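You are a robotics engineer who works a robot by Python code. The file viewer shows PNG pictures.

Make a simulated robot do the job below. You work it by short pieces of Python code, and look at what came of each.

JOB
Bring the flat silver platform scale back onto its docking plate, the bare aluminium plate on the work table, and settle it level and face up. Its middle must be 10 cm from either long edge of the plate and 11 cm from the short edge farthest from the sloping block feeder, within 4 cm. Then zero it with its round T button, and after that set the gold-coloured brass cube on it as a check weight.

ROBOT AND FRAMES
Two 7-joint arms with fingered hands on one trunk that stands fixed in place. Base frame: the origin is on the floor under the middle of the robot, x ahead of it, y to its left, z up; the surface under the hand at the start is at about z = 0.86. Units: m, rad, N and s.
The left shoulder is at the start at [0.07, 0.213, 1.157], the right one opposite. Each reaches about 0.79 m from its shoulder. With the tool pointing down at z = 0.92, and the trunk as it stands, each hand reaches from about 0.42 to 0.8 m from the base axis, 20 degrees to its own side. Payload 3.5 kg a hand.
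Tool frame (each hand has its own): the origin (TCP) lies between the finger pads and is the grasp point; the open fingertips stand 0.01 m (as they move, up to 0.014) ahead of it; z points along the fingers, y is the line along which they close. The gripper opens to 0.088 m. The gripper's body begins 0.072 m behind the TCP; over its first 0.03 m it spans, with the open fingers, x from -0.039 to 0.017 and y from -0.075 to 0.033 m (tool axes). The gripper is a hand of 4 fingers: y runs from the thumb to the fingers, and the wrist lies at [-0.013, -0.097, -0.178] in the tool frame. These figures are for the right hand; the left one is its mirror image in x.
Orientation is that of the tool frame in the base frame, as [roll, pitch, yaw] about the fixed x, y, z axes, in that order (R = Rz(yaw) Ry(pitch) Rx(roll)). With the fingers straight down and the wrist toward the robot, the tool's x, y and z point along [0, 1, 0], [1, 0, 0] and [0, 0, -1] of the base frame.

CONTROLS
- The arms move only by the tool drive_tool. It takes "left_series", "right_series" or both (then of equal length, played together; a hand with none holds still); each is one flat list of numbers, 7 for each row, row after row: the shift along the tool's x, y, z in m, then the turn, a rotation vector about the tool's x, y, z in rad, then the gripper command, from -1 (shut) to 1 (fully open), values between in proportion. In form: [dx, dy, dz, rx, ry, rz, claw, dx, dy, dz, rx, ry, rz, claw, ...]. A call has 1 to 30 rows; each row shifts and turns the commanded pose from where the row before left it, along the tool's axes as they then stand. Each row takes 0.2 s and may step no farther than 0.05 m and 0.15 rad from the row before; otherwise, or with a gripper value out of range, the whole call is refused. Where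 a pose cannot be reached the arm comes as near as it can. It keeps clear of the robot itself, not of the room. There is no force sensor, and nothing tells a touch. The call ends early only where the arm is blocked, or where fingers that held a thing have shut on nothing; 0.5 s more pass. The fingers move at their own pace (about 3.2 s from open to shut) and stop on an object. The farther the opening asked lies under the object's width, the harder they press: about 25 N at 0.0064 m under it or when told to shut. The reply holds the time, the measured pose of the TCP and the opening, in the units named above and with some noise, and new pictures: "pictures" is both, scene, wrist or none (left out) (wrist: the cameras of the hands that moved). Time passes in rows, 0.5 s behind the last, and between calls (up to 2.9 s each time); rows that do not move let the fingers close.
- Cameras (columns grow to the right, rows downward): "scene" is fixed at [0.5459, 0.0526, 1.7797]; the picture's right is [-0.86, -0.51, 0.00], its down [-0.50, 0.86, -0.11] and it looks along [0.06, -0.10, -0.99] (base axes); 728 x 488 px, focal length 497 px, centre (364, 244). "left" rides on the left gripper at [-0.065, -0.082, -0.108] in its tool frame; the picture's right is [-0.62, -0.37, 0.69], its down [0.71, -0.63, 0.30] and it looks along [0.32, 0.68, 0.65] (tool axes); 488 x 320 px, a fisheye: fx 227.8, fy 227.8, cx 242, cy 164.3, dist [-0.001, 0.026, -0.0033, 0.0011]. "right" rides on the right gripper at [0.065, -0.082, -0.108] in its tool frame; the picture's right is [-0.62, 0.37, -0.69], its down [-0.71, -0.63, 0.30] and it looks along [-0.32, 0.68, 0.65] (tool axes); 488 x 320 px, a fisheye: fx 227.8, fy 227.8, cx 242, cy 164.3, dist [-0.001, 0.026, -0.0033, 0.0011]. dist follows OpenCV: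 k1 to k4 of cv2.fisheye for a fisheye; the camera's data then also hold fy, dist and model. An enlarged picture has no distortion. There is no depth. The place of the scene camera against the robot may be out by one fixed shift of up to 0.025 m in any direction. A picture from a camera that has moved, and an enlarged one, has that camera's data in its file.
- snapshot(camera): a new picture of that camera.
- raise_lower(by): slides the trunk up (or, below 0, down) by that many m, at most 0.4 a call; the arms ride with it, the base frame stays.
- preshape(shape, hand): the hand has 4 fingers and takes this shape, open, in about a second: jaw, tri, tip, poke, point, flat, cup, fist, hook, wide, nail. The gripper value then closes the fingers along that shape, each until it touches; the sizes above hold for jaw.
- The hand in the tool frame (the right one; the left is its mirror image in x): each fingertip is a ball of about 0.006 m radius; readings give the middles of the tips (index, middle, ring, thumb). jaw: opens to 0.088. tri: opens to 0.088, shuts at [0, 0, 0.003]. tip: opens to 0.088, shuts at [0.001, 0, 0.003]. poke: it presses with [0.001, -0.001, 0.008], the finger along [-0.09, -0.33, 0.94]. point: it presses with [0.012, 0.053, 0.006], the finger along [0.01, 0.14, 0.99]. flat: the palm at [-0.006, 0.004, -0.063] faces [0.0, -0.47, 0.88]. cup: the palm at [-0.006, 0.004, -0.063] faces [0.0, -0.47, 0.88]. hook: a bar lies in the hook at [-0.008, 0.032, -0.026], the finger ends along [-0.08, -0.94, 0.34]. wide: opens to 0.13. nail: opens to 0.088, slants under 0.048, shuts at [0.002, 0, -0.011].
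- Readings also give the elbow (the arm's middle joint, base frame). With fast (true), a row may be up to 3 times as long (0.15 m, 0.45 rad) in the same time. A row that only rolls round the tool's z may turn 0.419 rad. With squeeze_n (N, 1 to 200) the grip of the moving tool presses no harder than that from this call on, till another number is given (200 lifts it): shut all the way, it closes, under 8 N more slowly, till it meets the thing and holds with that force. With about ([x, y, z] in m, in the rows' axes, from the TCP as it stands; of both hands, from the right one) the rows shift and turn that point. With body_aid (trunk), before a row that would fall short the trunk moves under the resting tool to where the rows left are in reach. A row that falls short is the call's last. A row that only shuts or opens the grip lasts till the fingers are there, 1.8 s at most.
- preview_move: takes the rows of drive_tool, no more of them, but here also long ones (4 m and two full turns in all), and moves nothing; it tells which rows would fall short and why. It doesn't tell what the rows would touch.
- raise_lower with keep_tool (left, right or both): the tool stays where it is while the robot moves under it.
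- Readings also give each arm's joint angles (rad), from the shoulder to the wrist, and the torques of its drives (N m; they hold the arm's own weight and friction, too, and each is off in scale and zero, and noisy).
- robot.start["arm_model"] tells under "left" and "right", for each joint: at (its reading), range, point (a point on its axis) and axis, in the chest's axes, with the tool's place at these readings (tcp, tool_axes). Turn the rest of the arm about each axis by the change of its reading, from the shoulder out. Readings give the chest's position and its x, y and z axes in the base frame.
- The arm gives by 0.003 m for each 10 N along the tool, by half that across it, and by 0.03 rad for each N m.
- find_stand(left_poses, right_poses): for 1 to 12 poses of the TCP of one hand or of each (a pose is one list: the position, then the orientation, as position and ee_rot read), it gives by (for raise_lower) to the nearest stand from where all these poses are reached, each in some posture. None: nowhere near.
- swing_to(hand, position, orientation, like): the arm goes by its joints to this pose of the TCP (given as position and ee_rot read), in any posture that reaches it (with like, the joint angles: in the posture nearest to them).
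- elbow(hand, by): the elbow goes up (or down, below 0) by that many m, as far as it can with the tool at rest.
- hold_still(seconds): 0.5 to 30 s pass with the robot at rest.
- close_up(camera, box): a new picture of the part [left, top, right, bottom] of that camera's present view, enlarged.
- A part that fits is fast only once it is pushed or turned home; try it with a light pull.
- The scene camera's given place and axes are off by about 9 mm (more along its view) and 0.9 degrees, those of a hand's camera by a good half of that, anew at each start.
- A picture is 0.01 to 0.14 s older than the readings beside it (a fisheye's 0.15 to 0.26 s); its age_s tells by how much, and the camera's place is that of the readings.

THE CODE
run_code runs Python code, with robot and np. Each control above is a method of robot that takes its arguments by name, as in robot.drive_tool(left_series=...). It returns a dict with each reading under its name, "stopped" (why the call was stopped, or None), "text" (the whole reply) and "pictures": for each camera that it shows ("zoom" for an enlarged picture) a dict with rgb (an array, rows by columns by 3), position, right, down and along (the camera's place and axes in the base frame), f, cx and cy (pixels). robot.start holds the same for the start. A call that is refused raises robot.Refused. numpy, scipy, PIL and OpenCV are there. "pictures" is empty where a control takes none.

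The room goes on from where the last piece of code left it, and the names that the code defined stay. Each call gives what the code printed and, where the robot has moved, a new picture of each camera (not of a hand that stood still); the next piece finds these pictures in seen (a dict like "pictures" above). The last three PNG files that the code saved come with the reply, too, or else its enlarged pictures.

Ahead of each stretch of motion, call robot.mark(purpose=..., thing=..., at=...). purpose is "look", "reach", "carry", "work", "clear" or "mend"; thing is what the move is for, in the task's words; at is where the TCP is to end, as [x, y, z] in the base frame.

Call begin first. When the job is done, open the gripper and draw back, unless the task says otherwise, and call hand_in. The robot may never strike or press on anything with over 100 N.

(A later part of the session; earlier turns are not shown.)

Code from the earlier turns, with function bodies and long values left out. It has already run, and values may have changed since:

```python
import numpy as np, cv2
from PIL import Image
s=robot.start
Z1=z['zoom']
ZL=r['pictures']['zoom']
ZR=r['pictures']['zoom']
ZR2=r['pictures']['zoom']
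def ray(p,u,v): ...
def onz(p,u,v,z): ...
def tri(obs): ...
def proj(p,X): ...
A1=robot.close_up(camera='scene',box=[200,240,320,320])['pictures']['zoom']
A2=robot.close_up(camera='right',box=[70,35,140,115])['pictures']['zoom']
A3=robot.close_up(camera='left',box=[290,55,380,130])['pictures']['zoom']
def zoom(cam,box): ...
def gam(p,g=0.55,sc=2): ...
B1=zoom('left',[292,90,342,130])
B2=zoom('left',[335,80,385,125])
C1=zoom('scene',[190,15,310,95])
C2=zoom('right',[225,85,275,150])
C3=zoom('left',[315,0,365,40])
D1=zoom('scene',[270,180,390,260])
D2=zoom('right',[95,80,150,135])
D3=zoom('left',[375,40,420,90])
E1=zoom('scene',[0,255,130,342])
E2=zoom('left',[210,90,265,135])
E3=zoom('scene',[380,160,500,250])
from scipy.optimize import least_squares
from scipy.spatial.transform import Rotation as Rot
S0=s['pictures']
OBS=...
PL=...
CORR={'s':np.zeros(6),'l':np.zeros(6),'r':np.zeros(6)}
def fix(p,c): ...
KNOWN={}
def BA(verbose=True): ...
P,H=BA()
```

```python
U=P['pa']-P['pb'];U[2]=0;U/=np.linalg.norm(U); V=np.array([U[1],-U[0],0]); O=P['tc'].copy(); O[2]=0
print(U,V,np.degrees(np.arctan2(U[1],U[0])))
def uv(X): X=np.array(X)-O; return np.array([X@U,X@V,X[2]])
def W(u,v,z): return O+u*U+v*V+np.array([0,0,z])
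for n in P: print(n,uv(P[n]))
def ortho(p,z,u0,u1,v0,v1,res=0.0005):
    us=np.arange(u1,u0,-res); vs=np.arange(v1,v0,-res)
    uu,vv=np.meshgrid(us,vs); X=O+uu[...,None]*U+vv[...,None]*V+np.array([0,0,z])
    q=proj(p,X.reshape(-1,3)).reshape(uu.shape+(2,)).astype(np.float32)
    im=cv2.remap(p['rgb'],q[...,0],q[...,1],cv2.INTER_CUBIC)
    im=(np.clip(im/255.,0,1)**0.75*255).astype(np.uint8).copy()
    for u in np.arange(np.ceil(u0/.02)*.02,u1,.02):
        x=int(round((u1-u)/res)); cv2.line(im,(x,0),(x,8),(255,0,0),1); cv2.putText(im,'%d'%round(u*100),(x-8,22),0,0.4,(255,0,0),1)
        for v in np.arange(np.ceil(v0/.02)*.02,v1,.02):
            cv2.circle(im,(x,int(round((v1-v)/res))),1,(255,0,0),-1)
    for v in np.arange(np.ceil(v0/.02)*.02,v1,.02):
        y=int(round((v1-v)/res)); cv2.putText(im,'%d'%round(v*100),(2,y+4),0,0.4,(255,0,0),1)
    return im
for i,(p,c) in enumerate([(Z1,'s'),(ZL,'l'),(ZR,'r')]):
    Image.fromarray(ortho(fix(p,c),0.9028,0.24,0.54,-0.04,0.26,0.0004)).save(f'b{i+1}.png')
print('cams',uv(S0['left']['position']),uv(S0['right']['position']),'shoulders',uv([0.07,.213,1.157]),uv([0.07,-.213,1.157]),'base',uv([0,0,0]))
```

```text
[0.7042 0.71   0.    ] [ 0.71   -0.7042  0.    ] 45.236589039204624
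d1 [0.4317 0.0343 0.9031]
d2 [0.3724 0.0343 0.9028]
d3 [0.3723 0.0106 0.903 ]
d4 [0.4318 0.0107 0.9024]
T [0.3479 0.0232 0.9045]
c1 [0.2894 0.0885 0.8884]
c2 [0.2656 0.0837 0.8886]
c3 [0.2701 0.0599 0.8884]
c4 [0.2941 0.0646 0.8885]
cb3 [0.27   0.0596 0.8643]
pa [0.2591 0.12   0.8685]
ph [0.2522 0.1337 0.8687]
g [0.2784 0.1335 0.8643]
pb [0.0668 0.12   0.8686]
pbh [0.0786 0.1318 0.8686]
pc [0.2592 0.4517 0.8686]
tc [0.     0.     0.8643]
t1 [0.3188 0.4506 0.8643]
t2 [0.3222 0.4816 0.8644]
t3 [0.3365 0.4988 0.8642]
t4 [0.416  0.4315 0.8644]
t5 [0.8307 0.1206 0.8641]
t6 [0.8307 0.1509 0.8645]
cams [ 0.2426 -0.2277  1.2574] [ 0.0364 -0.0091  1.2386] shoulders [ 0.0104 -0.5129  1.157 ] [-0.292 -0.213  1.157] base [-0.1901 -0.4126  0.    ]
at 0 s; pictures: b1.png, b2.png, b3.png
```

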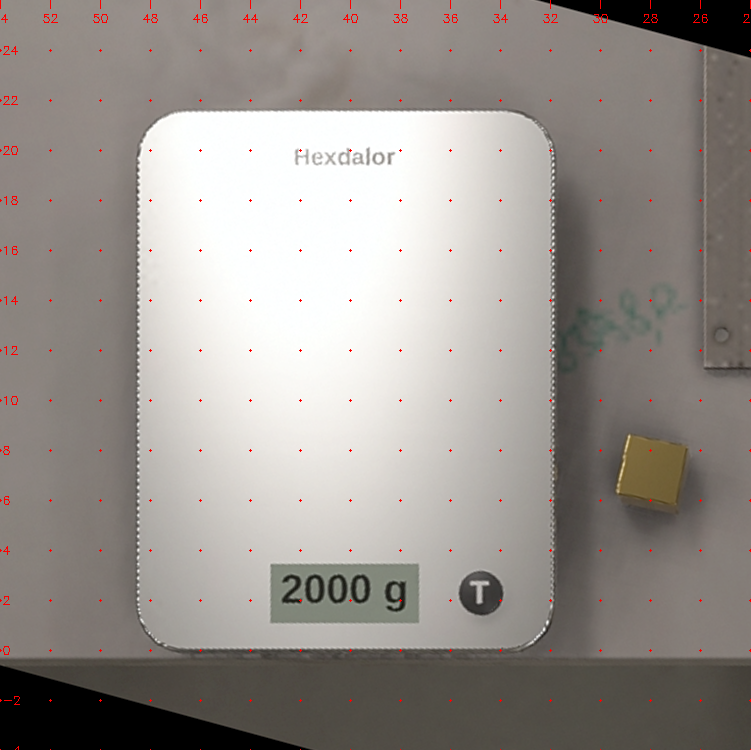

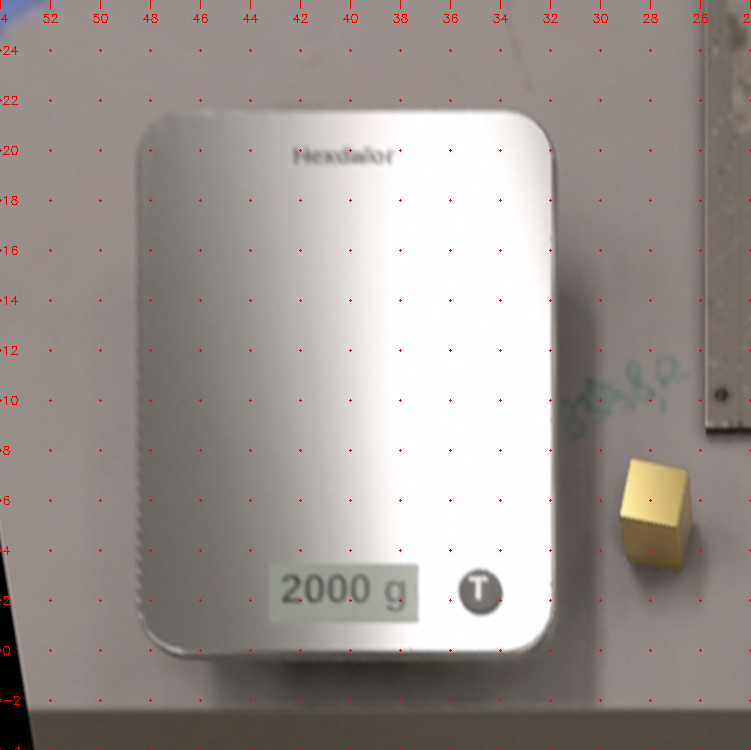

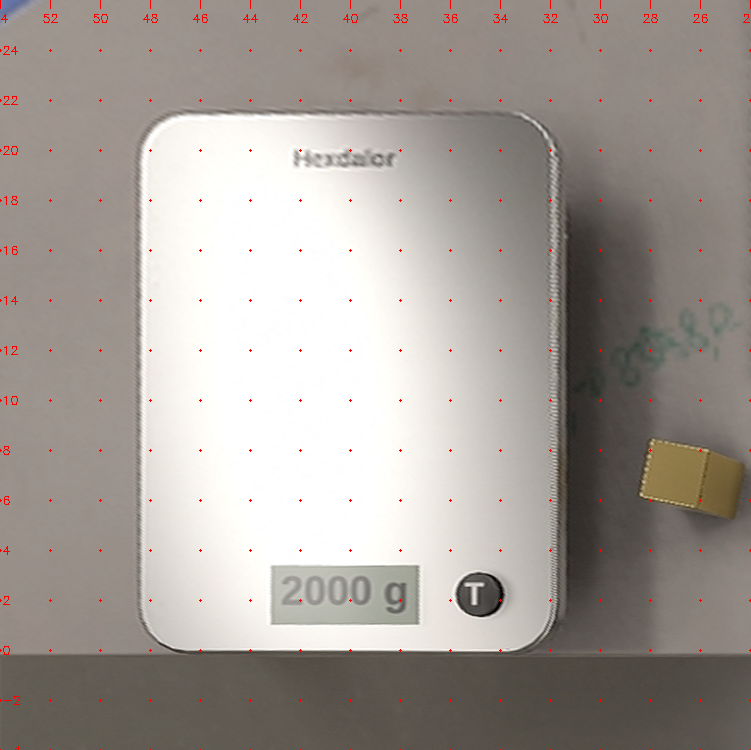

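```python
AM=s['arm_model']
def fk(h,q,chest=None,CA=None,allp=False):
    m=AM[h]; R=np.eye(3); t=np.zeros(3); pts=[]
    for i in range(7):
        a=np.array(m['axis'][i]); a=a/np.linalg.norm(a); p=np.array(m['point'][i])
        pts.append(R@p+t)
        Ri=Rot.from_rotvec(a*(q[i]-m['at'][i])).as_matrix()
        t=R@(p-Ri@p)+t; R=R@Ri
    TA=np.array(m['tool_axes']).T
    pos=R@np.array(m['tcp'])+t; RR=R@TA
    if chest is None: chest=np.array(s['chest position'])
    if CA is None: CA=np.array(s['chest axes']).T
    if allp: return [CA@p+chest for p in pts+[pos]]
    return CA@pos+chest, CA@RR
for h in('left','right'): print(fk(h,s[h+'_joint angles']),s[h+'_position'])
def ik(h,p,R,q0,dz=0,w=0.002):
    ch=np.array(s['chest position'])+[0,0,dz]; rg=np.array(AM[h]['range'])
    q0=np.clip(q0,rg[:,0]+.021,rg[:,1]-.021)
    def f(q):
        a,B=fk(h,q,ch); return np.concatenate([a-p,0.2*Rot.from_matrix(B@R.T).as_rotvec(),w*(q-q0)])
    so=least_squares(f,q0,bounds=(rg[:,0]+.02,rg[:,1]-.02)); e=f(so.x)
    return so.x,np.linalg.norm(e[:3]),np.linalg.norm(e[3:6])/.2
def palmup(yaw,th,roll=0):
    yaw,th,roll=np.radians([yaw,th,roll])
    z=np.array([np.cos(yaw)*np.cos(th),np.sin(yaw)*np.cos(th),-np.sin(th)])
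    y=np.array([-np.cos(yaw)*np.sin(th),-np.sin(yaw)*np.sin(th),-np.cos(th)])
    return np.stack([np.cross(y,z),y,z],1)@Rot.from_rotvec([0,0,roll]).as_matrix()
def eul(R): return Rot.from_matrix(R).as_euler('xyz')
def pose6(p,R): return [float(x) for x in list(p)+list(eul(R))]
for v in (0.14,0.16,0.18,0.195):
  for th in (5,10,15):
    for yaw in (15,30):
        r=robot.find_stand(right_poses=[pose6(W(0.335,v,0.9),palmup(yaw,th))])
        print('R',v,th,yaw,r['text'][:150].replace('\n',' | '))
for yaw in (-10,-25,-45):
    for th in (10,15):
        r=robot.find_stand(left_poses=[pose6(W(0.465,0.018,0.9),palmup(yaw,th)),pose6(W(0.465-.239,0.138,0.904),palmup(yaw,th))])
        print('L',yaw,th,r['text'][:150].replace('\n',' | '))
```

```text
(array([0.5157, 0.243 , 1.1502]), array([[ 0.0003,  1.    ,  0.0029],
       [ 1.    , -0.0003,  0.0005],
       [ 0.0005,  0.0029, -1.    ]])) [0.5191, 0.2445, 1.1501]
(array([ 0.5261, -0.1888,  1.1315]), array([[-0.0003,  1.    ,  0.0018],
       [ 1.    ,  0.0002,  0.0001],
       [ 0.0001,  0.0018, -1.    ]])) [0.5311, -0.1879, 1.1305]
R 0.14 5 15 by: -0.1
R 0.14 5 30 by: -0.1
R 0.14 10 15 by: None
R 0.14 10 30 by: None
R 0.14 15 15 by: None
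R 0.14 15 30 by: None
R 0.16 5 15 by: None
R 0.16 5 30 by: None
R 0.16 10 15 by: None
R 0.16 10 30 by: None
R 0.16 15 15 by: None
R 0.16 15 30 by: None
R 0.18 5 15 by: None
R 0.18 5 30 by: None
R 0.18 10 15 by: None
R 0.18 10 30 by: None
R 0.18 15 15 by: None
R 0.18 15 30 by: None
R 0.195 5 15 by: None
R 0.195 5 30 by: None
R 0.195 10 15 by: None
R 0.195 10 30 by: None
R 0.195 15 15 by: None
R 0.195 15 30 by: None
L -10 10 by: -0.1
L -10 15 by: -0.1
L -25 10 by: -0.1
L -25 15 by: -0.1
L -45 10 by: None
L -45 15 by: None
at 0 s; pictures: scene
```

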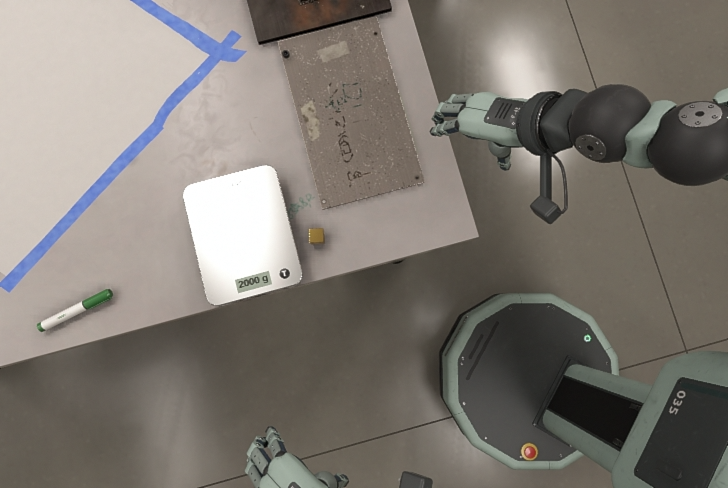

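```python
rng=np.random.default_rng(0)
def ikall(h,p,R,dz,n=12):
    rg=np.array(AM[h]['range']); out=[]
    for i in range(n):
        q0=np.array(s[h+'_joint angles']) if i==0 else rng.uniform(rg[:,0],rg[:,1])
        q,e,a=ik(h,p,R,q0,dz,w=0.0003); out.append((e+0.2*a,q))
    return out
for h in ('left','right'):
    q=np.array(s[h+'_joint angles']); best=0
    for q4 in np.linspace(0.035,0.6,12):
        row=[]
        for q5 in np.linspace(-.4,.4,9):
            q[3]=q4;q[4]=q5; pts=fk(h,q,allp=True); row.append(np.linalg.norm(pts[5]-pts[1]))
        print(h,round(q4,2),round(max(row),4),np.argmax(row))
    print(pts[1])
for v in (0.14,0.16,0.18):
    for th in (5,10,15):
        p=W(0.335,v,0.9);R=palmup(15,th); wr=p+R@[-0.013,-0.097,-0.178]
        o=ikall('right',p,R,-0.13,4)
        print(v,th,p,np.linalg.norm((wr-[0.07,-0.213,0])[:2]).round(4),[round(x[0],4) for x in o],o[0][1])
```

```text
left 0.04 0.5901 4
left 0.09 0.5911 4
left 0.14 0.5917 4
left 0.19 0.592 4
left 0.24 0.5918 4
left 0.29 0.5913 4
left 0.34 0.5904 4
left 0.39 0.589 4
left 0.45 0.5873 4
left 0.5 0.5852 4
left 0.55 0.5828 4
left 0.6 0.5799 4
[0.0696 0.2124 1.1565]
right 0.04 0.5899 4
right 0.09 0.5909 4
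right 0.14 0.5916 4
right 0.19 0.5918 4
right 0.24 0.5917 4
right 0.29 0.5912 4
right 0.34 0.5902 4
right 0.39 0.5889 4
right 0.45 0.5872 4
right 0.5 0.5851 4
right 0.55 0.5827 4
right 0.6 0.5798 4
[ 0.0696 -0.2134  1.1565]
0.14 5 [ 0.7622 -0.0163  0.9   ] 0.5511 [np.float64(0.0), np.float64(0.0197), np.float64(0.0), np.float64(0.0)] [1.6718 0.031  1.4949 0.7233 0.8311 0.2253 1.9535]
0.14 10 [ 0.7622 -0.0163  0.9   ] 0.5615 [np.float64(0.0), np.float64(0.0), np.float64(0.0), np.float64(0.0)] [ 1.7075 -0.1034  1.4343  0.4613  0.9135  0.0487  1.9141]
0.14 15 [ 0.7622 -0.0163  0.9   ] 0.5731 [np.float64(0.0), np.float64(0.0), np.float64(0.4541), np.float64(0.3417)] [ 1.7879 -0.249   0.7565  0.3616  0.7244 -0.5119  2.374 ]
0.16 5 [ 0.7764 -0.0304  0.9   ] 0.5607 [np.float64(0.0), np.float64(0.0), np.float64(0.0), np.float64(0.4321)] [ 1.6567 -0.001   1.5176  0.5821  0.815   0.1705  1.8547]
0.16 10 [ 0.7764 -0.0304  0.9   ] 0.5711 [np.float64(0.0), np.float64(0.0), np.float64(0.0), np.float64(0.4461)] [ 1.7375 -0.1769  1.0434  0.3471  0.7805 -0.2746  2.1292]
0.16 15 [ 0.7764 -0.0304  0.9   ] 0.5828 [np.float64(0.0), np.float64(0.0), np.float64(0.0), np.float64(0.3477)] [ 1.7649 -0.2581  0.4671  0.3155  0.4834 -0.6821  2.6231]
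0.18 5 [ 0.7906 -0.0445  0.9   ] 0.5708 [np.float64(0.0), np.float64(0.0), np.float64(0.0), np.float64(0.0)] [ 1.6566 -0.0928  1.4501  0.3393  0.7859  0.0192  1.7906]
0.18 10 [ 0.7906 -0.0445  0.9   ] 0.5813 [np.float64(0.0), np.float64(0.0), np.float64(0.004), np.float64(0.004)] [ 1.7374 -0.2051  0.6378  0.3155  0.5359 -0.523   2.4563]
0.18 15 [ 0.7906 -0.0445  0.9   ] 0.5929 [np.float64(0.0027), np.float64(0.0027), np.float64(0.0207), np.float64(0.1934)] [ 1.6944 -0.2455  0.1399  0.197   0.1239 -0.8192  2.982 ]
at 0 s; pictures: none, as the robot has not moved
```

```python
F1=zoom('right',[175,110,375,310]); F2=zoom('scene',[420,70,570,170]); F3=zoom('left',[140,100,330,290])
Image.fromarray(gam(F1,0.6,2)).save('b1.png');Image.fromarray(gam(F2,0.7,1.5)).save('b2.png')
def Rof(r,h): return Rot.from_euler('xyz',r[h+'_ee_rot']).as_matrix()
def sideview(p,r,h,x=0.0,res=0.0002,y0=-0.08,y1=0.08,z0=-0.11,z1=0.03):
    ys=np.arange(y0,y1,res); zs=np.arange(z0,z1,res); zz,yy=np.meshgrid(zs,ys)
    T=np.stack([np.full_like(zz,x),yy,zz],-1).reshape(-1,3)
    X=T@Rof(r,h).T+np.array(r[h+'_position'])
    q=proj(p,X).reshape(zz.shape+(2,)).astype(np.float32)
    im=cv2.remap(p['rgb'],q[...,0],q[...,1],cv2.INTER_CUBIC); im=(np.clip(im/255.,0,1)**0.6*255).astype(np.uint8).copy()
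    for z in np.arange(z0,z1,.01):
        cv2.putText(im,'%d'%round(z*100),(int((z-z0)/res)-8,14),0,0.4,(255,0,0),1)
        for y in np.arange(y0,y1,.01): cv2.circle(im,(int(round((z-z0)/res)),int(round((y-y0)/res))),1,(255,0,0),-1)
    for y in np.arange(y0,y1,.01): cv2.putText(im,'%d'%round(y*100),(2,int((y-y0)/res)+4),0,0.4,(255,0,0),1)
    for t in r[h+'_fingertips']: cv2.circle(im,(int((t[2]-z0)/res),int((t[1]-y0)/res)),int(.006/res),(255,255,0),1)
    return im
Image.fromarray(sideview(fix(F1,'r'),s,'right',0.004)).save('b3.png')
```

```text
at 0 s; pictures: b1.png, b2.png, b3.png
```

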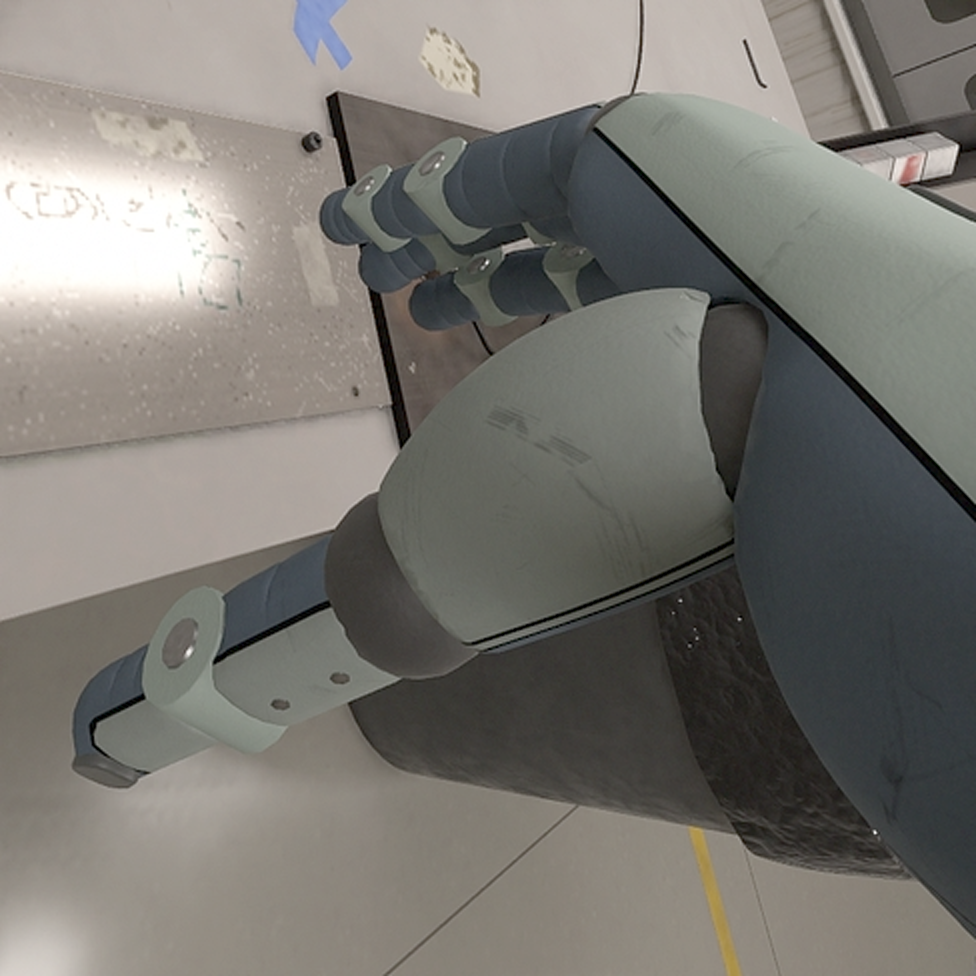

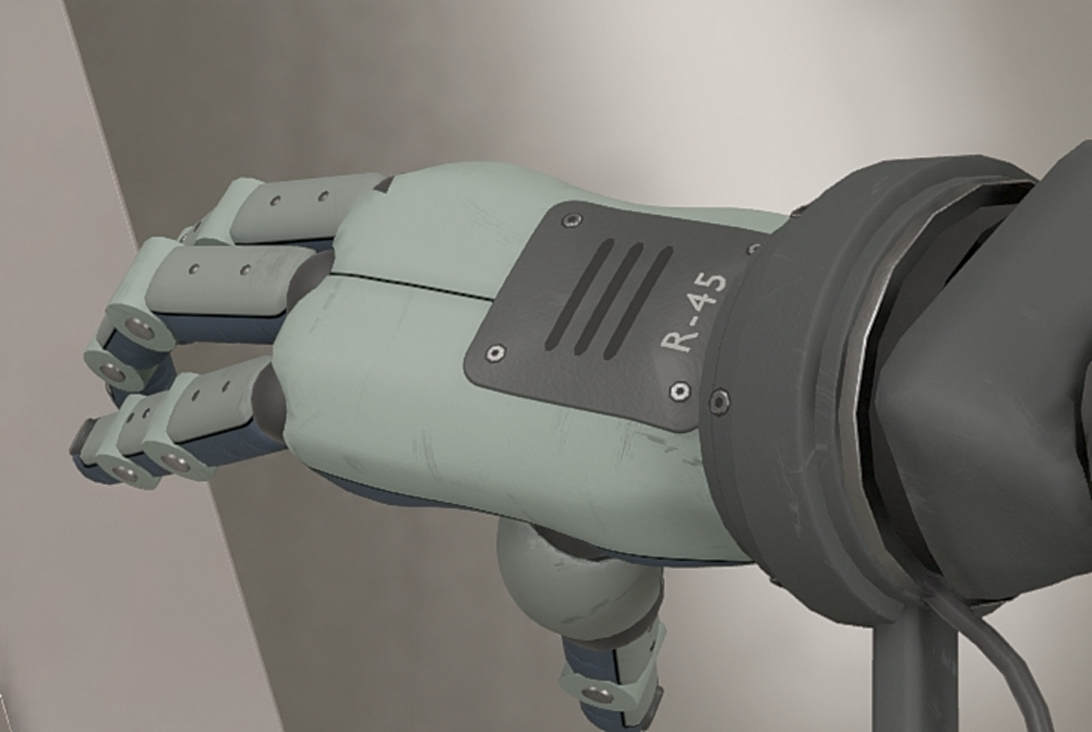

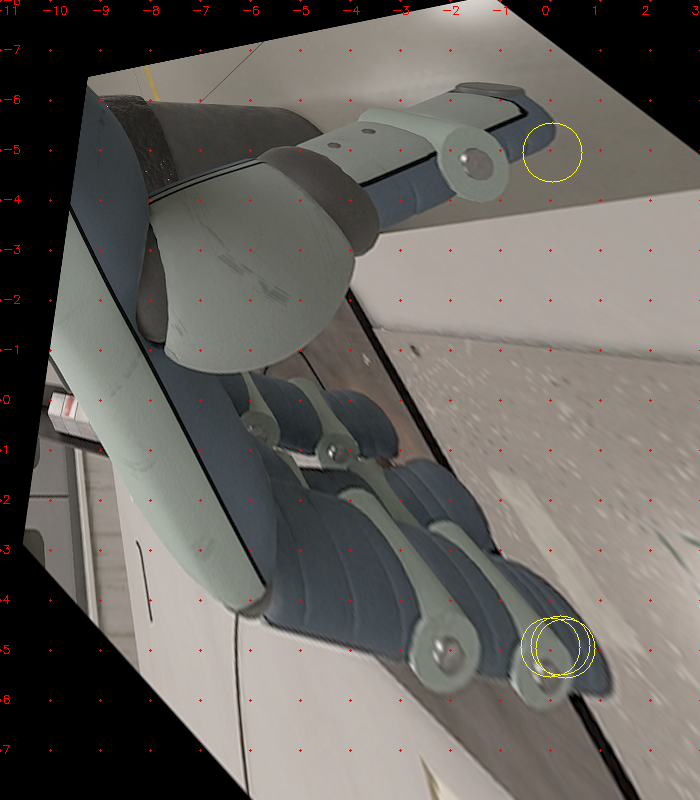

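```python
TH=9
RL=palmup(-25,TH); RR=palmup(25,TH)
GL=W(0.468,0.024,0.90); GR=W(0.337,0.17,0.90)
def hd(yaw): return np.array([np.cos(np.radians(yaw)),np.sin(np.radians(yaw)),0])
PLft=GL-0.085*hd(-25)+[0,0,0.03]; PRt=GR-0.075*hd(25)+[0,0,0.04]
print(PLft,PRt)
robot.mark(purpose='reach',thing='platform scale',at=[float(x) for x in GL])
last=robot.raise_lower(by=-0.10)
print(last['text'])
WR={'right':np.array([-0.013,-0.097,-0.178]),'left':np.array([0.013,-0.097,-0.178])}
def cur(h): return np.array(last[h+'_position']),Rof(last,h)
def rows(p,R,poses,g):
    out=[]; gs=np.broadcast_to(g,(len(poses),))
    for (p2,R2),gg in zip(poses,gs):
        out+=list(R.T@(p2-p))+list(Rot.from_matrix(R.T@R2).as_rotvec())+[gg]; p,R=p2,R2
    return [float(x) for x in out]
def stat(r):
    a=np.array(r).reshape(-1,7); return len(a),np.linalg.norm(a[:,:3],axis=1).max().round(4),np.linalg.norm(a[:,3:6],axis=1).max().round(4)
def ease(n,k=3):
    w=np.minimum(1,np.minimum(np.arange(1,n+1),np.arange(n,0,-1))/k); return np.cumsum(w)/w.sum()
AX=np.array([0,0.605,0.796])
def rollpath(h,p0,R0,p1,R1,ang,n,bump=0.0):
    Rr=Rot.from_rotvec(AX*ang).as_matrix()
    rest=Rot.from_matrix(R1@(R0@Rr).T).as_rotvec()
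    w0=p0+R0@WR[h]; w1=p1+R1@WR[h]; out=[]
    for t in ease(n):
        R=Rot.from_rotvec(rest*t).as_matrix()@R0@Rot.from_rotvec(AX*ang*t).as_matrix()
        w=w0+(w1-w0)*t+np.array([0,0,bump*np.sin(np.pi*t)])
        out.append((w-R@WR[h],R))
    return out
pl=rollpath('left',*cur('left'),PLft,RL,-np.pi,24); pr=rollpath('right',*cur('right'),PRt,RR,np.pi,24)
rl=rows(*cur('left'),pl,-0.5); rr=rows(*cur('right'),pr,-0.5)
print(stat(rl),stat(rr))
for a,b in zip(pl[::3],pr[::3]): print(a[0],b[0])
print(robot.preview_move(left_series=rl,right_series=rr)['text'])
```

```text
[0.6964 0.1957 0.93  ] [ 0.7169 -0.0677  0.94  ]
clock: 1.8
left_position: [0.5179, 0.2433, 1.05]
left_ee_rot: [-3.141, 0.0, 1.571]
left_gripper_width: 0.0875
left_shape: jaw
left_fingertips: [[-0.0051, 0.049, 0.0022], [0.0091, 0.0494, 0.0027], [0.0231, 0.051, -0.0005], [0.0001, -0.0502, 0.0011]]
left_joint angles: [2.801, 0.614, 0.627, 1.838, 0.901, -0.307, -0.468]
left_joint torques: [8.74, -4.0, 4.47, -2.49, -0.46, 0.5, 0.03]
left_elbow: [0.1751, 0.369, 1.2857]
right_position: [0.5283, -0.1878, 1.0312]
right_ee_rot: [-3.139, -0.001, 1.569]
right_gripper_width: 0.0878
right_shape: jaw
right_fingertips: [[0.0052, 0.049, 0.0021], [-0.009, 0.0497, 0.0031], [-0.023, 0.0495, 0.0], [0.0001, -0.0496, 0.0005]]
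right_joint angles: [2.772, 0.419, 0.571, 1.857, 0.731, -0.295, -0.265]
right_joint torques: [9.37, -2.74, 3.26, -4.26, -0.39, 0.53, 0.03]
right_elbow: [0.1906, -0.3157, 1.3049]
trunk travel left (down, up): [-0.62, 0.22]
chest position: [0.002, 0.0001, 1.0566]
chest axes: [[1.0, 0.0, -0.0022], [0.0, 1.0, -0.0003], [0.0022, 0.0003, 1.0]]
(24, np.float64(0.0118), np.float64(0.1284)) (24, np.float64(0.0136), np.float64(0.1284))
[0.5205 0.2411 1.0479] [ 0.5311 -0.1845  1.0296]
[0.5423 0.2244 1.0328] [ 0.5541 -0.1591  1.018 ]
[0.5684 0.2089 1.0185] [ 0.5816 -0.1337  1.0075]
[0.5953 0.1978 1.0056] [ 0.6098 -0.1127  0.9986]
[0.6218 0.1915 0.9926] [ 0.6378 -0.0966  0.9895]
[0.6471 0.1897 0.9778] [ 0.6644 -0.0848  0.9786]
[0.6702 0.1912 0.9599] [ 0.6889 -0.0764  0.9647]
[0.6904 0.1945 0.9382] [ 0.7104 -0.0698  0.9468]
every row is in reach
left fingertips at the last pose, as now bent (base frame): [[0.694, 0.203, 0.881], [0.688, 0.19, 0.88], [0.68, 0.178, 0.88], [0.704, 0.192, 0.979]]
right fingertips at the last pose, as now bent (base frame): [[0.714, -0.075, 0.891], [0.709, -0.062, 0.89], [0.7, -0.05, 0.89], [0.724, -0.064, 0.989]]
at 2 s; pictures: scene, right, left
```

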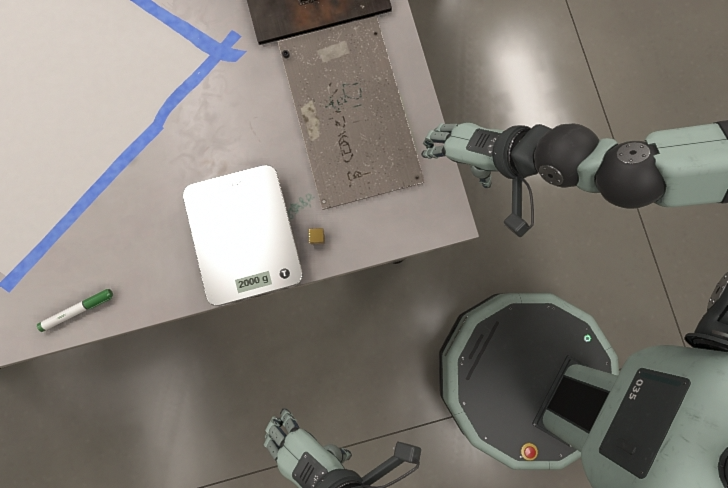

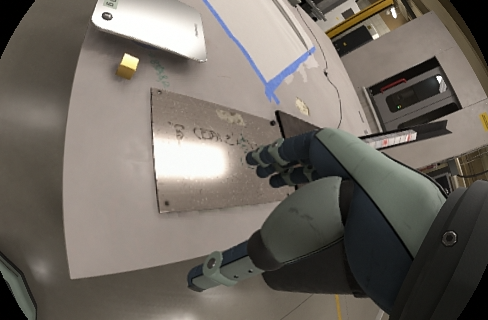

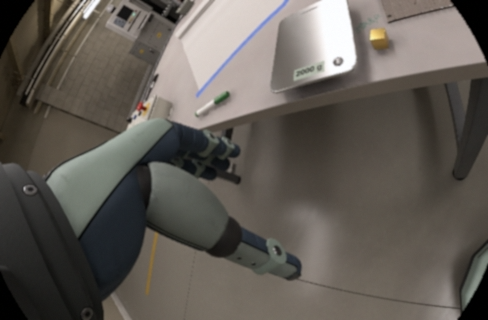

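```python
G1=zoom('right',[88,0,190,105]); G2=zoom('left',[268,10,400,105]); G3=zoom('right',[55,185,185,295])
Image.fromarray(gam(G1,0.6,2)).save('b1.png');Image.fromarray(gam(G2,0.6,2)).save('b2.png');Image.fromarray(gam(G3,0.8,2)).save('b3.png')
```

```text
at 2 s; pictures: b1.png, b2.png, b3.png
```

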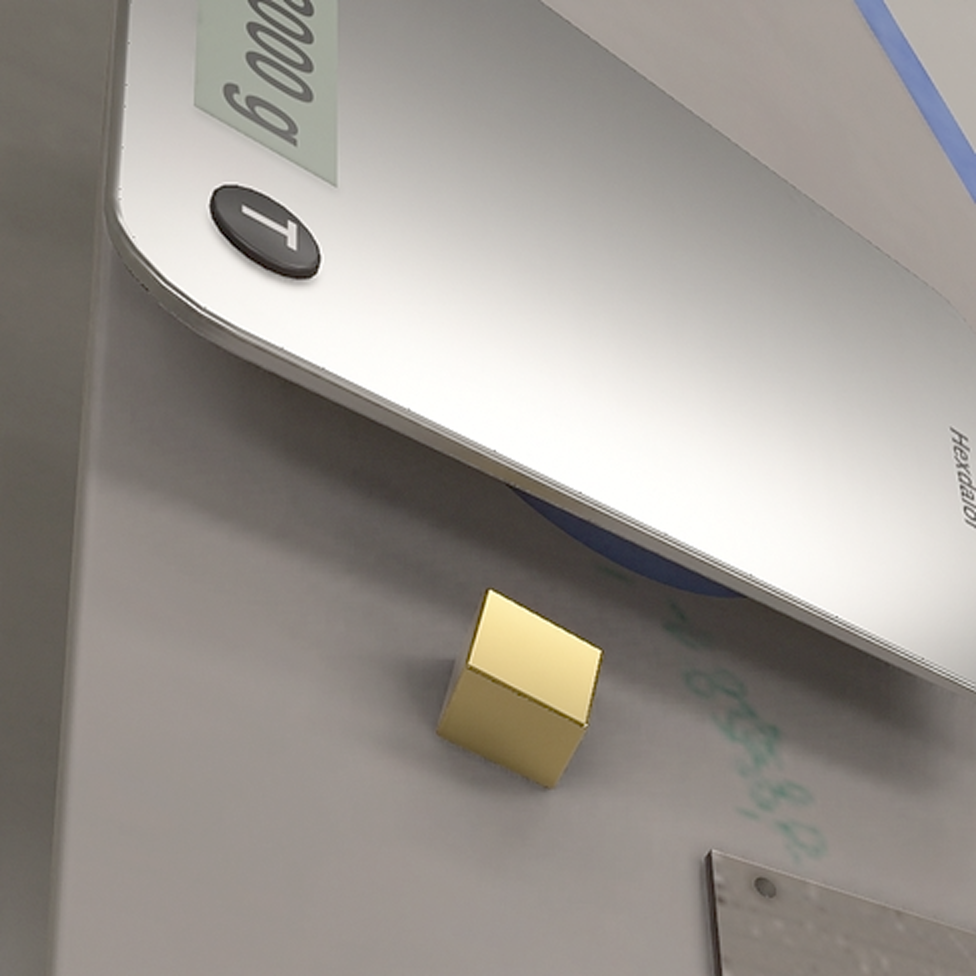

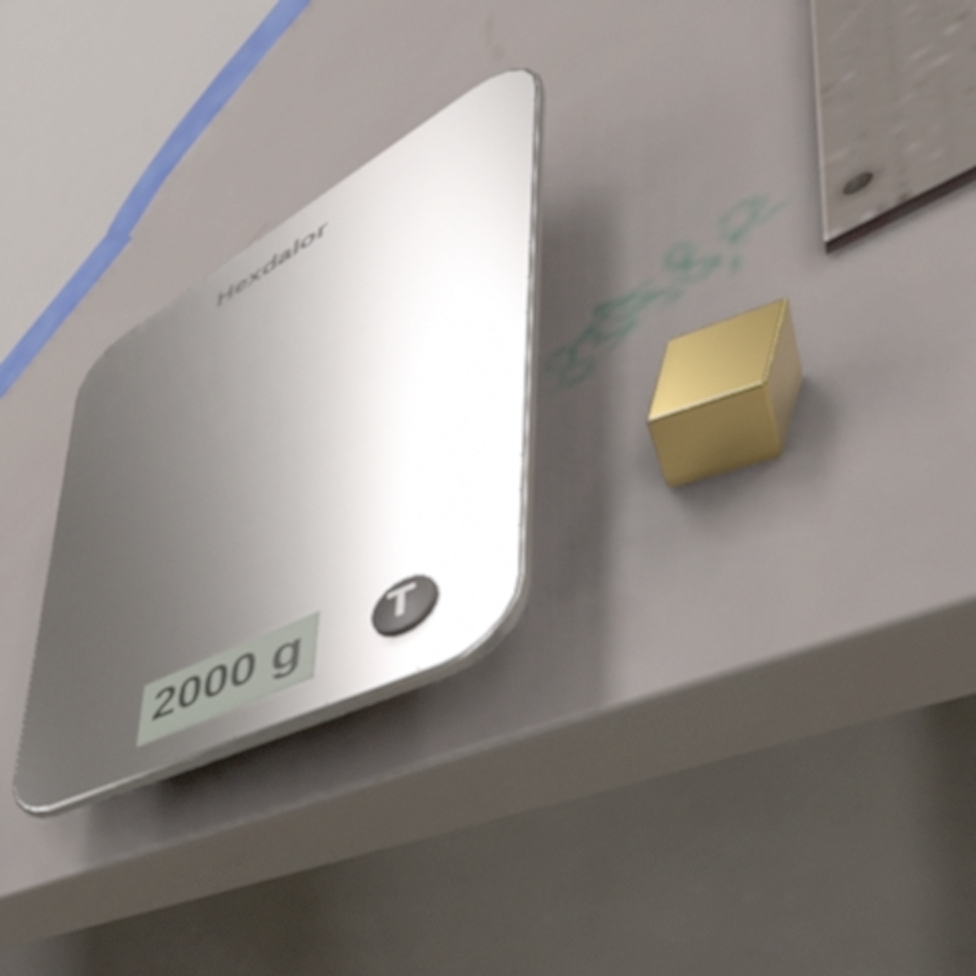

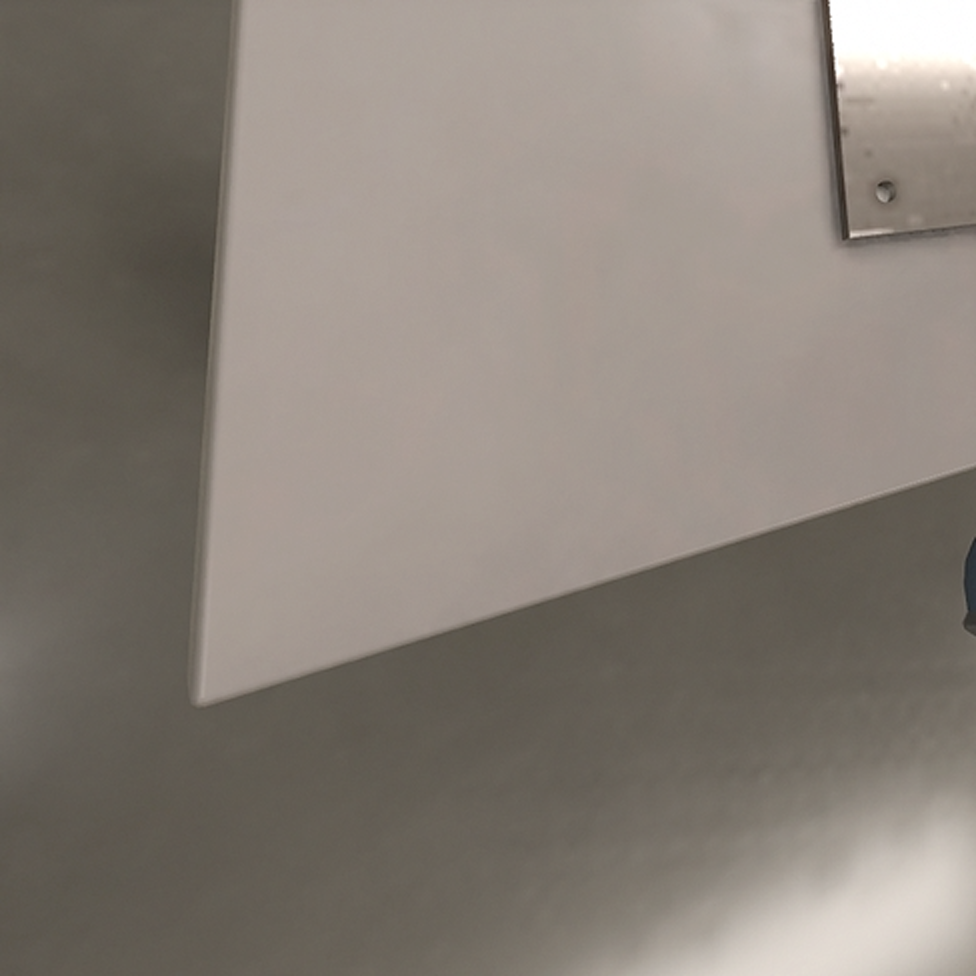

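```python
def add(n,c,p,u,v,k=2): OBS.setdefault(n,[]).append((c,p,u/k,v/k))
for n,u,v in [('d2',337,187),('d3',194,104),('c4',489,588),('c1',603,652),('c2',586,727),('c3',468,665),('cb3',437,733),('pa',710,850),('ph',765,887)]: add(n,'r',G1,u,v)
for n,u,v in [('d1',144,686),('d2',319,611),('d3',315,676),('d4',136,747),('c1',668,342),('c2',786,298),('c3',764,386),('c4',648,421),('cb3',781,455),('pa',826,243),('ph',857,183)]: add(n,'l',G2,u,v)
for n,u,v in [('pb',848,238),('pbh',885,192),('tc',198,704)]: add(n,'r',G3,u,v)
P,H=BA()
print(np.linalg.norm(P['pa']-P['pb']),np.linalg.norm(P['pa']-P['pc']),np.linalg.norm(P['c1']-P['c2']))
U=P['pa']-P['pb'];U[2]=0;U/=np.linalg.norm(U); V=np.array([U[1],-U[0],0]); O=P['tc'].copy(); O[2]=0
G4=zoom('right',[122,32,166,68]); Image.fromarray(gam(G4,0.45,2)).save('b1.png')
Image.fromarray(ortho(fix(G1,'r'),H['table'],0.24,0.54,-0.04,0.26,0.0004)).save('b2.png')
G5=zoom('left',[280,66,340,105]); Image.fromarray(gam(G5,0.45,2)).save('b3.png')
for u,v in [(510,487),(560,532),(620,568),(680,590),(745,598)]: print(uv(onz(fix(G1,'r'),u/2,v/2,H['table'])))
```

```text
{'s': array([-0.0072,  0.0059,  0.0227,  0.0128,  0.0099,  0.0052]), 'l': array([ 0.0002,  0.0039, -0.0004, -0.005 , -0.0007, -0.0009]), 'r': array([ 0.0055, -0.0001,  0.0014, -0.0042,  0.0016,  0.0006])}
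{'table': (np.float64(0.8594), np.float64(0.0035)), 'plate': (np.float64(0.8637), np.float64(0.0035)), 'cube': (np.float64(0.8838), np.float64(0.0035))}
d1 [0.7588 0.1263 0.8984] [0.3, 0.6, 0.5, 0.6, 0.1]
d2 [0.7167 0.0838 0.8981] [0.1, 0.1, 0.5, 0.7, 0.2]
d3 [0.6994 0.1005 0.8983] [0.4, 0.2, 0.7, 0.6, 0.9]
d4 [0.7419 0.1432 0.8977] [0.1, 0.2, 0.3]
T [0.6912 0.0741 0.8999] [0.2, 0.6, 1.4]
c1 [ 0.6966 -0.0147  0.8837] [0.4, 0.4, 0.4, 0.4, 0.4]
c2 [ 0.6762 -0.0285  0.8839] [0.6, 0.7, 0.4, 0.5, 0.4]
c3 [ 0.6623 -0.0081  0.8838] [0.6, 0.4, 0.4, 0.5, 0.4]
c4 [0.6827 0.0057 0.8839] [0.4, 0.2, 0.1, 0.2, 0.5]
cb3 [ 0.6619 -0.0081  0.8594] [0.4, 0.5, 0.7, 0.1, 0.6]
pa [ 0.6977 -0.0592  0.8635] [0.6, 0.2, 0.5, 1.0, 0.1]
ph [ 0.7026 -0.074   0.8638] [0.3, 0.0, 0.3, 0.4, 0.8]
g [ 0.7212 -0.0549  0.8593] [0.7, 0.4, 0.2]
pb [ 0.5603 -0.1982  0.8637] [0.4, 0.4, 0.2]
pbh [ 0.5772 -0.1982  0.8637] [0.3, 0.1, 0.4]
pc [ 0.9373 -0.2967  0.8638] [0.3, 0.3]
tc [ 0.4258 -0.1605  0.8594] [0.4, 0.6, 0.4]
t1 [ 0.9788 -0.2528  0.8593] [0.2, 0.2, 0.5]
t2 [ 1.0037 -0.2725  0.8594] [0.2, 0.3]
t3 [ 1.0262 -0.2745  0.8593] [0.3, 0.4]
t4 [ 1.0341 -0.1689  0.8594] [0.5, 0.1, 0.6]
t5 [1.1035 0.3504 0.8592] [0.4, 0.5, 0.8]
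t6 [1.1254 0.3289 0.8595] [0.4, 0.5]
0.1954288749880717 0.33741271432837144 0.02465256585132357
[0.3594 0.0786 0.8594]
[0.3519 0.0903 0.8594]
[0.3489 0.1052 0.8594]
[0.3508 0.1214 0.8594]
[0.3591 0.1408 0.8594]
at 2 s; pictures: b1.png, b2.png, b3.png
```

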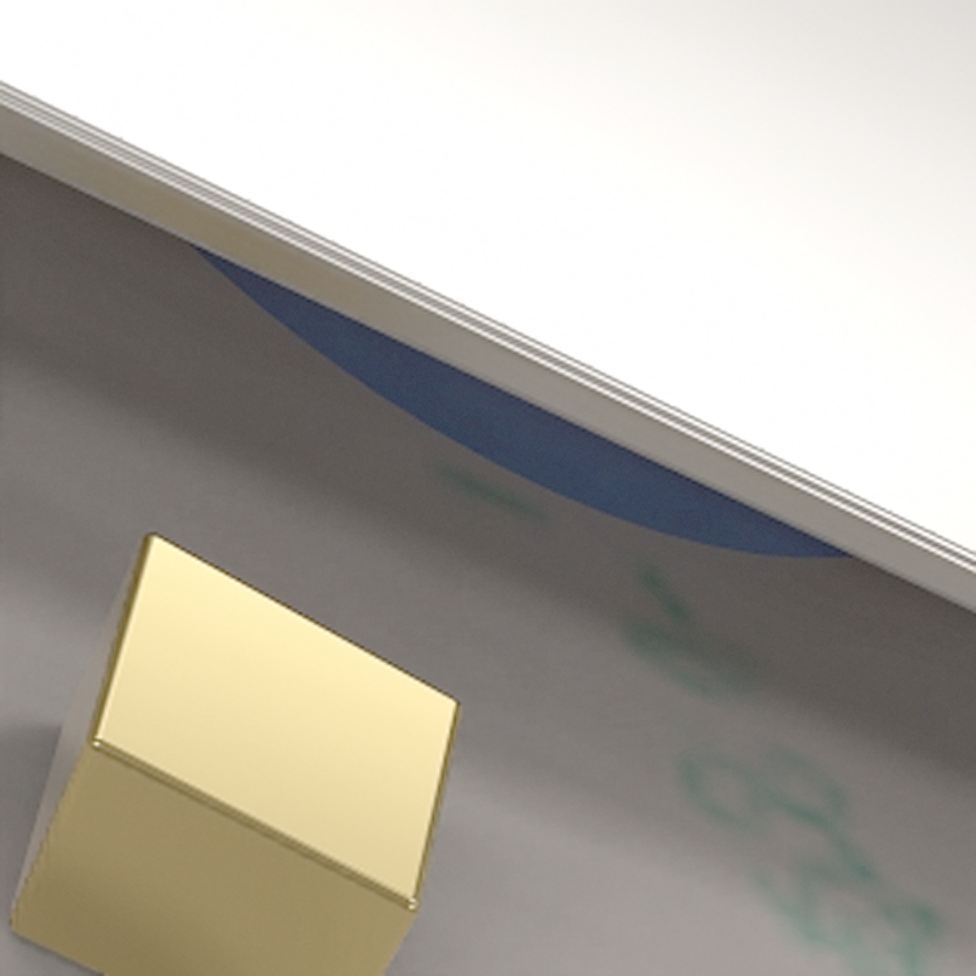

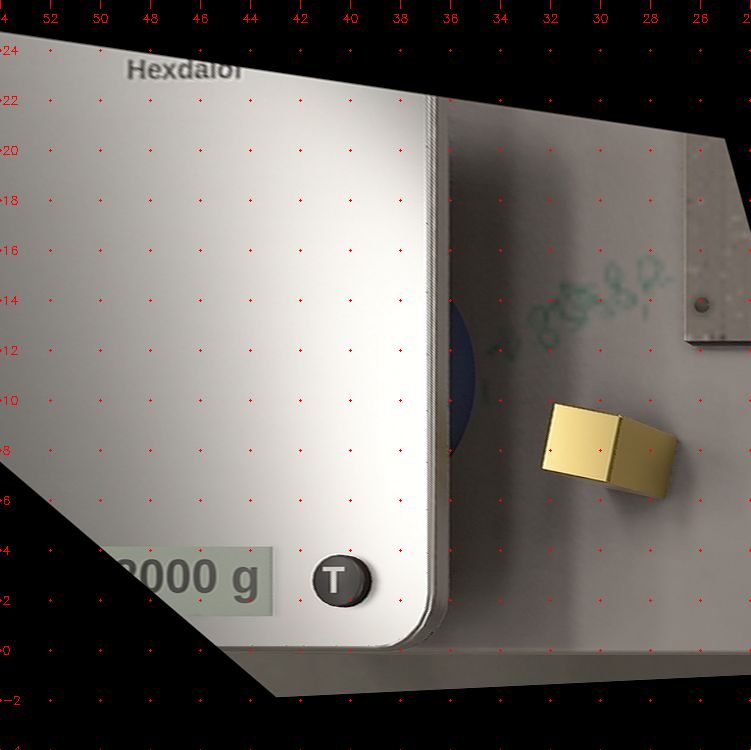

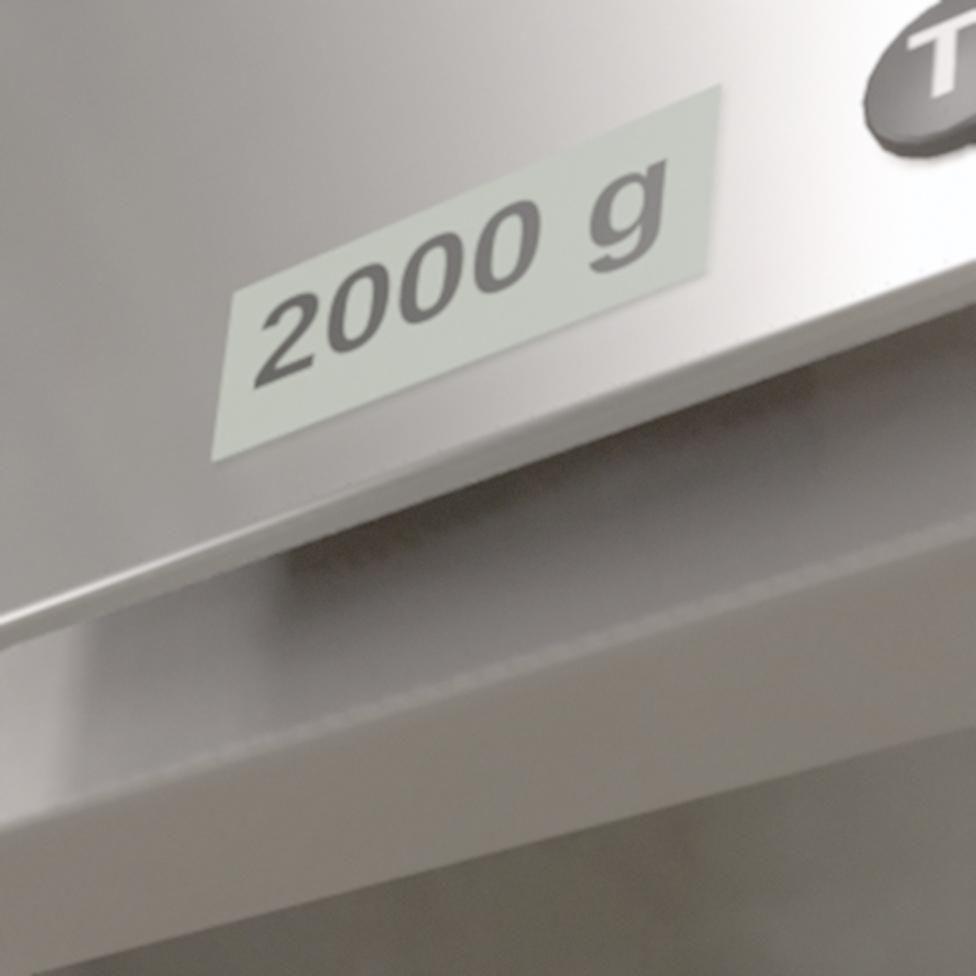

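```python
Image.fromarray(ortho(fix(Z1,'s'),0.898,0.24,0.54,-0.04,0.26,0.0003)).save('b1.png')
for n in ('pa','pb','pc','c1','c2','c3','c4','T'): print(n,uv(P[n]))
robot.mark(purpose='reach',thing='platform scale',at=[float(x) for x in W(0.456,0.02,0.893)])
last=robot.preshape(shape='tip',hand='left')
robot.mark(purpose='reach',thing='platform scale',at=[float(x) for x in W(0.328,0.178,0.893)])
last=robot.preshape(shape='tip',hand='right')
print(last['text'])
```

```text
pa [0.2631 0.1222 0.8635]
pb [0.0677 0.1222 0.8637]
pc [0.2625 0.4596 0.8638]
c1 [0.294  0.0903 0.8837]
c2 [0.2698 0.0854 0.8839]
c3 [0.2746 0.0611 0.8838]
c4 [0.2988 0.066  0.8839]
T [0.3534 0.024  0.8999]
clock: 3.6
left_position: [0.5184, 0.2433, 1.0505]
left_ee_rot: [-3.139, 0.0, 1.571]
left_gripper_width: 0.0858
left_shape: tip
left_fingertips: [[0.0, 0.0484, 0.0021], [0.0075, -0.0033, -0.0399], [0.0206, -0.0058, -0.0475], [0.0001, -0.0502, 0.0011]]
left_joint angles: [2.8, 0.616, 0.625, 1.84, 0.899, -0.305, -0.468]
left_joint torques: [8.91, -4.33, 4.61, -2.51, -0.36, 0.39, 0.03]
left_elbow: [0.1751, 0.369, 1.2857]
right_position: [0.5289, -0.188, 1.0294]
right_ee_rot: [-3.139, -0.001, 1.569]
right_gripper_width: 0.0859
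right_shape: tip
right_fingertips: [[-0.0003, 0.0476, 0.0015], [-0.0083, -0.0032, -0.0383], [-0.0202, -0.0061, -0.0414], [0.0001, -0.0496, 0.0005]]
right_joint angles: [2.77, 0.419, 0.571, 1.859, 0.731, -0.293, -0.264]
right_joint torques: [9.55, -2.55, 3.46, -4.79, -0.27, 0.41, 0.05]
right_elbow: [0.1906, -0.3157, 1.3049]
trunk travel left (down, up): [-0.62, 0.22]
chest position: [0.0025, 0.0001, 1.0566]
chest axes: [[1.0, 0.0, -0.0027], [0.0, 1.0, -0.0003], [0.0027, 0.0003, 1.0]]
at 4 s; pictures: scene, b1.png
```

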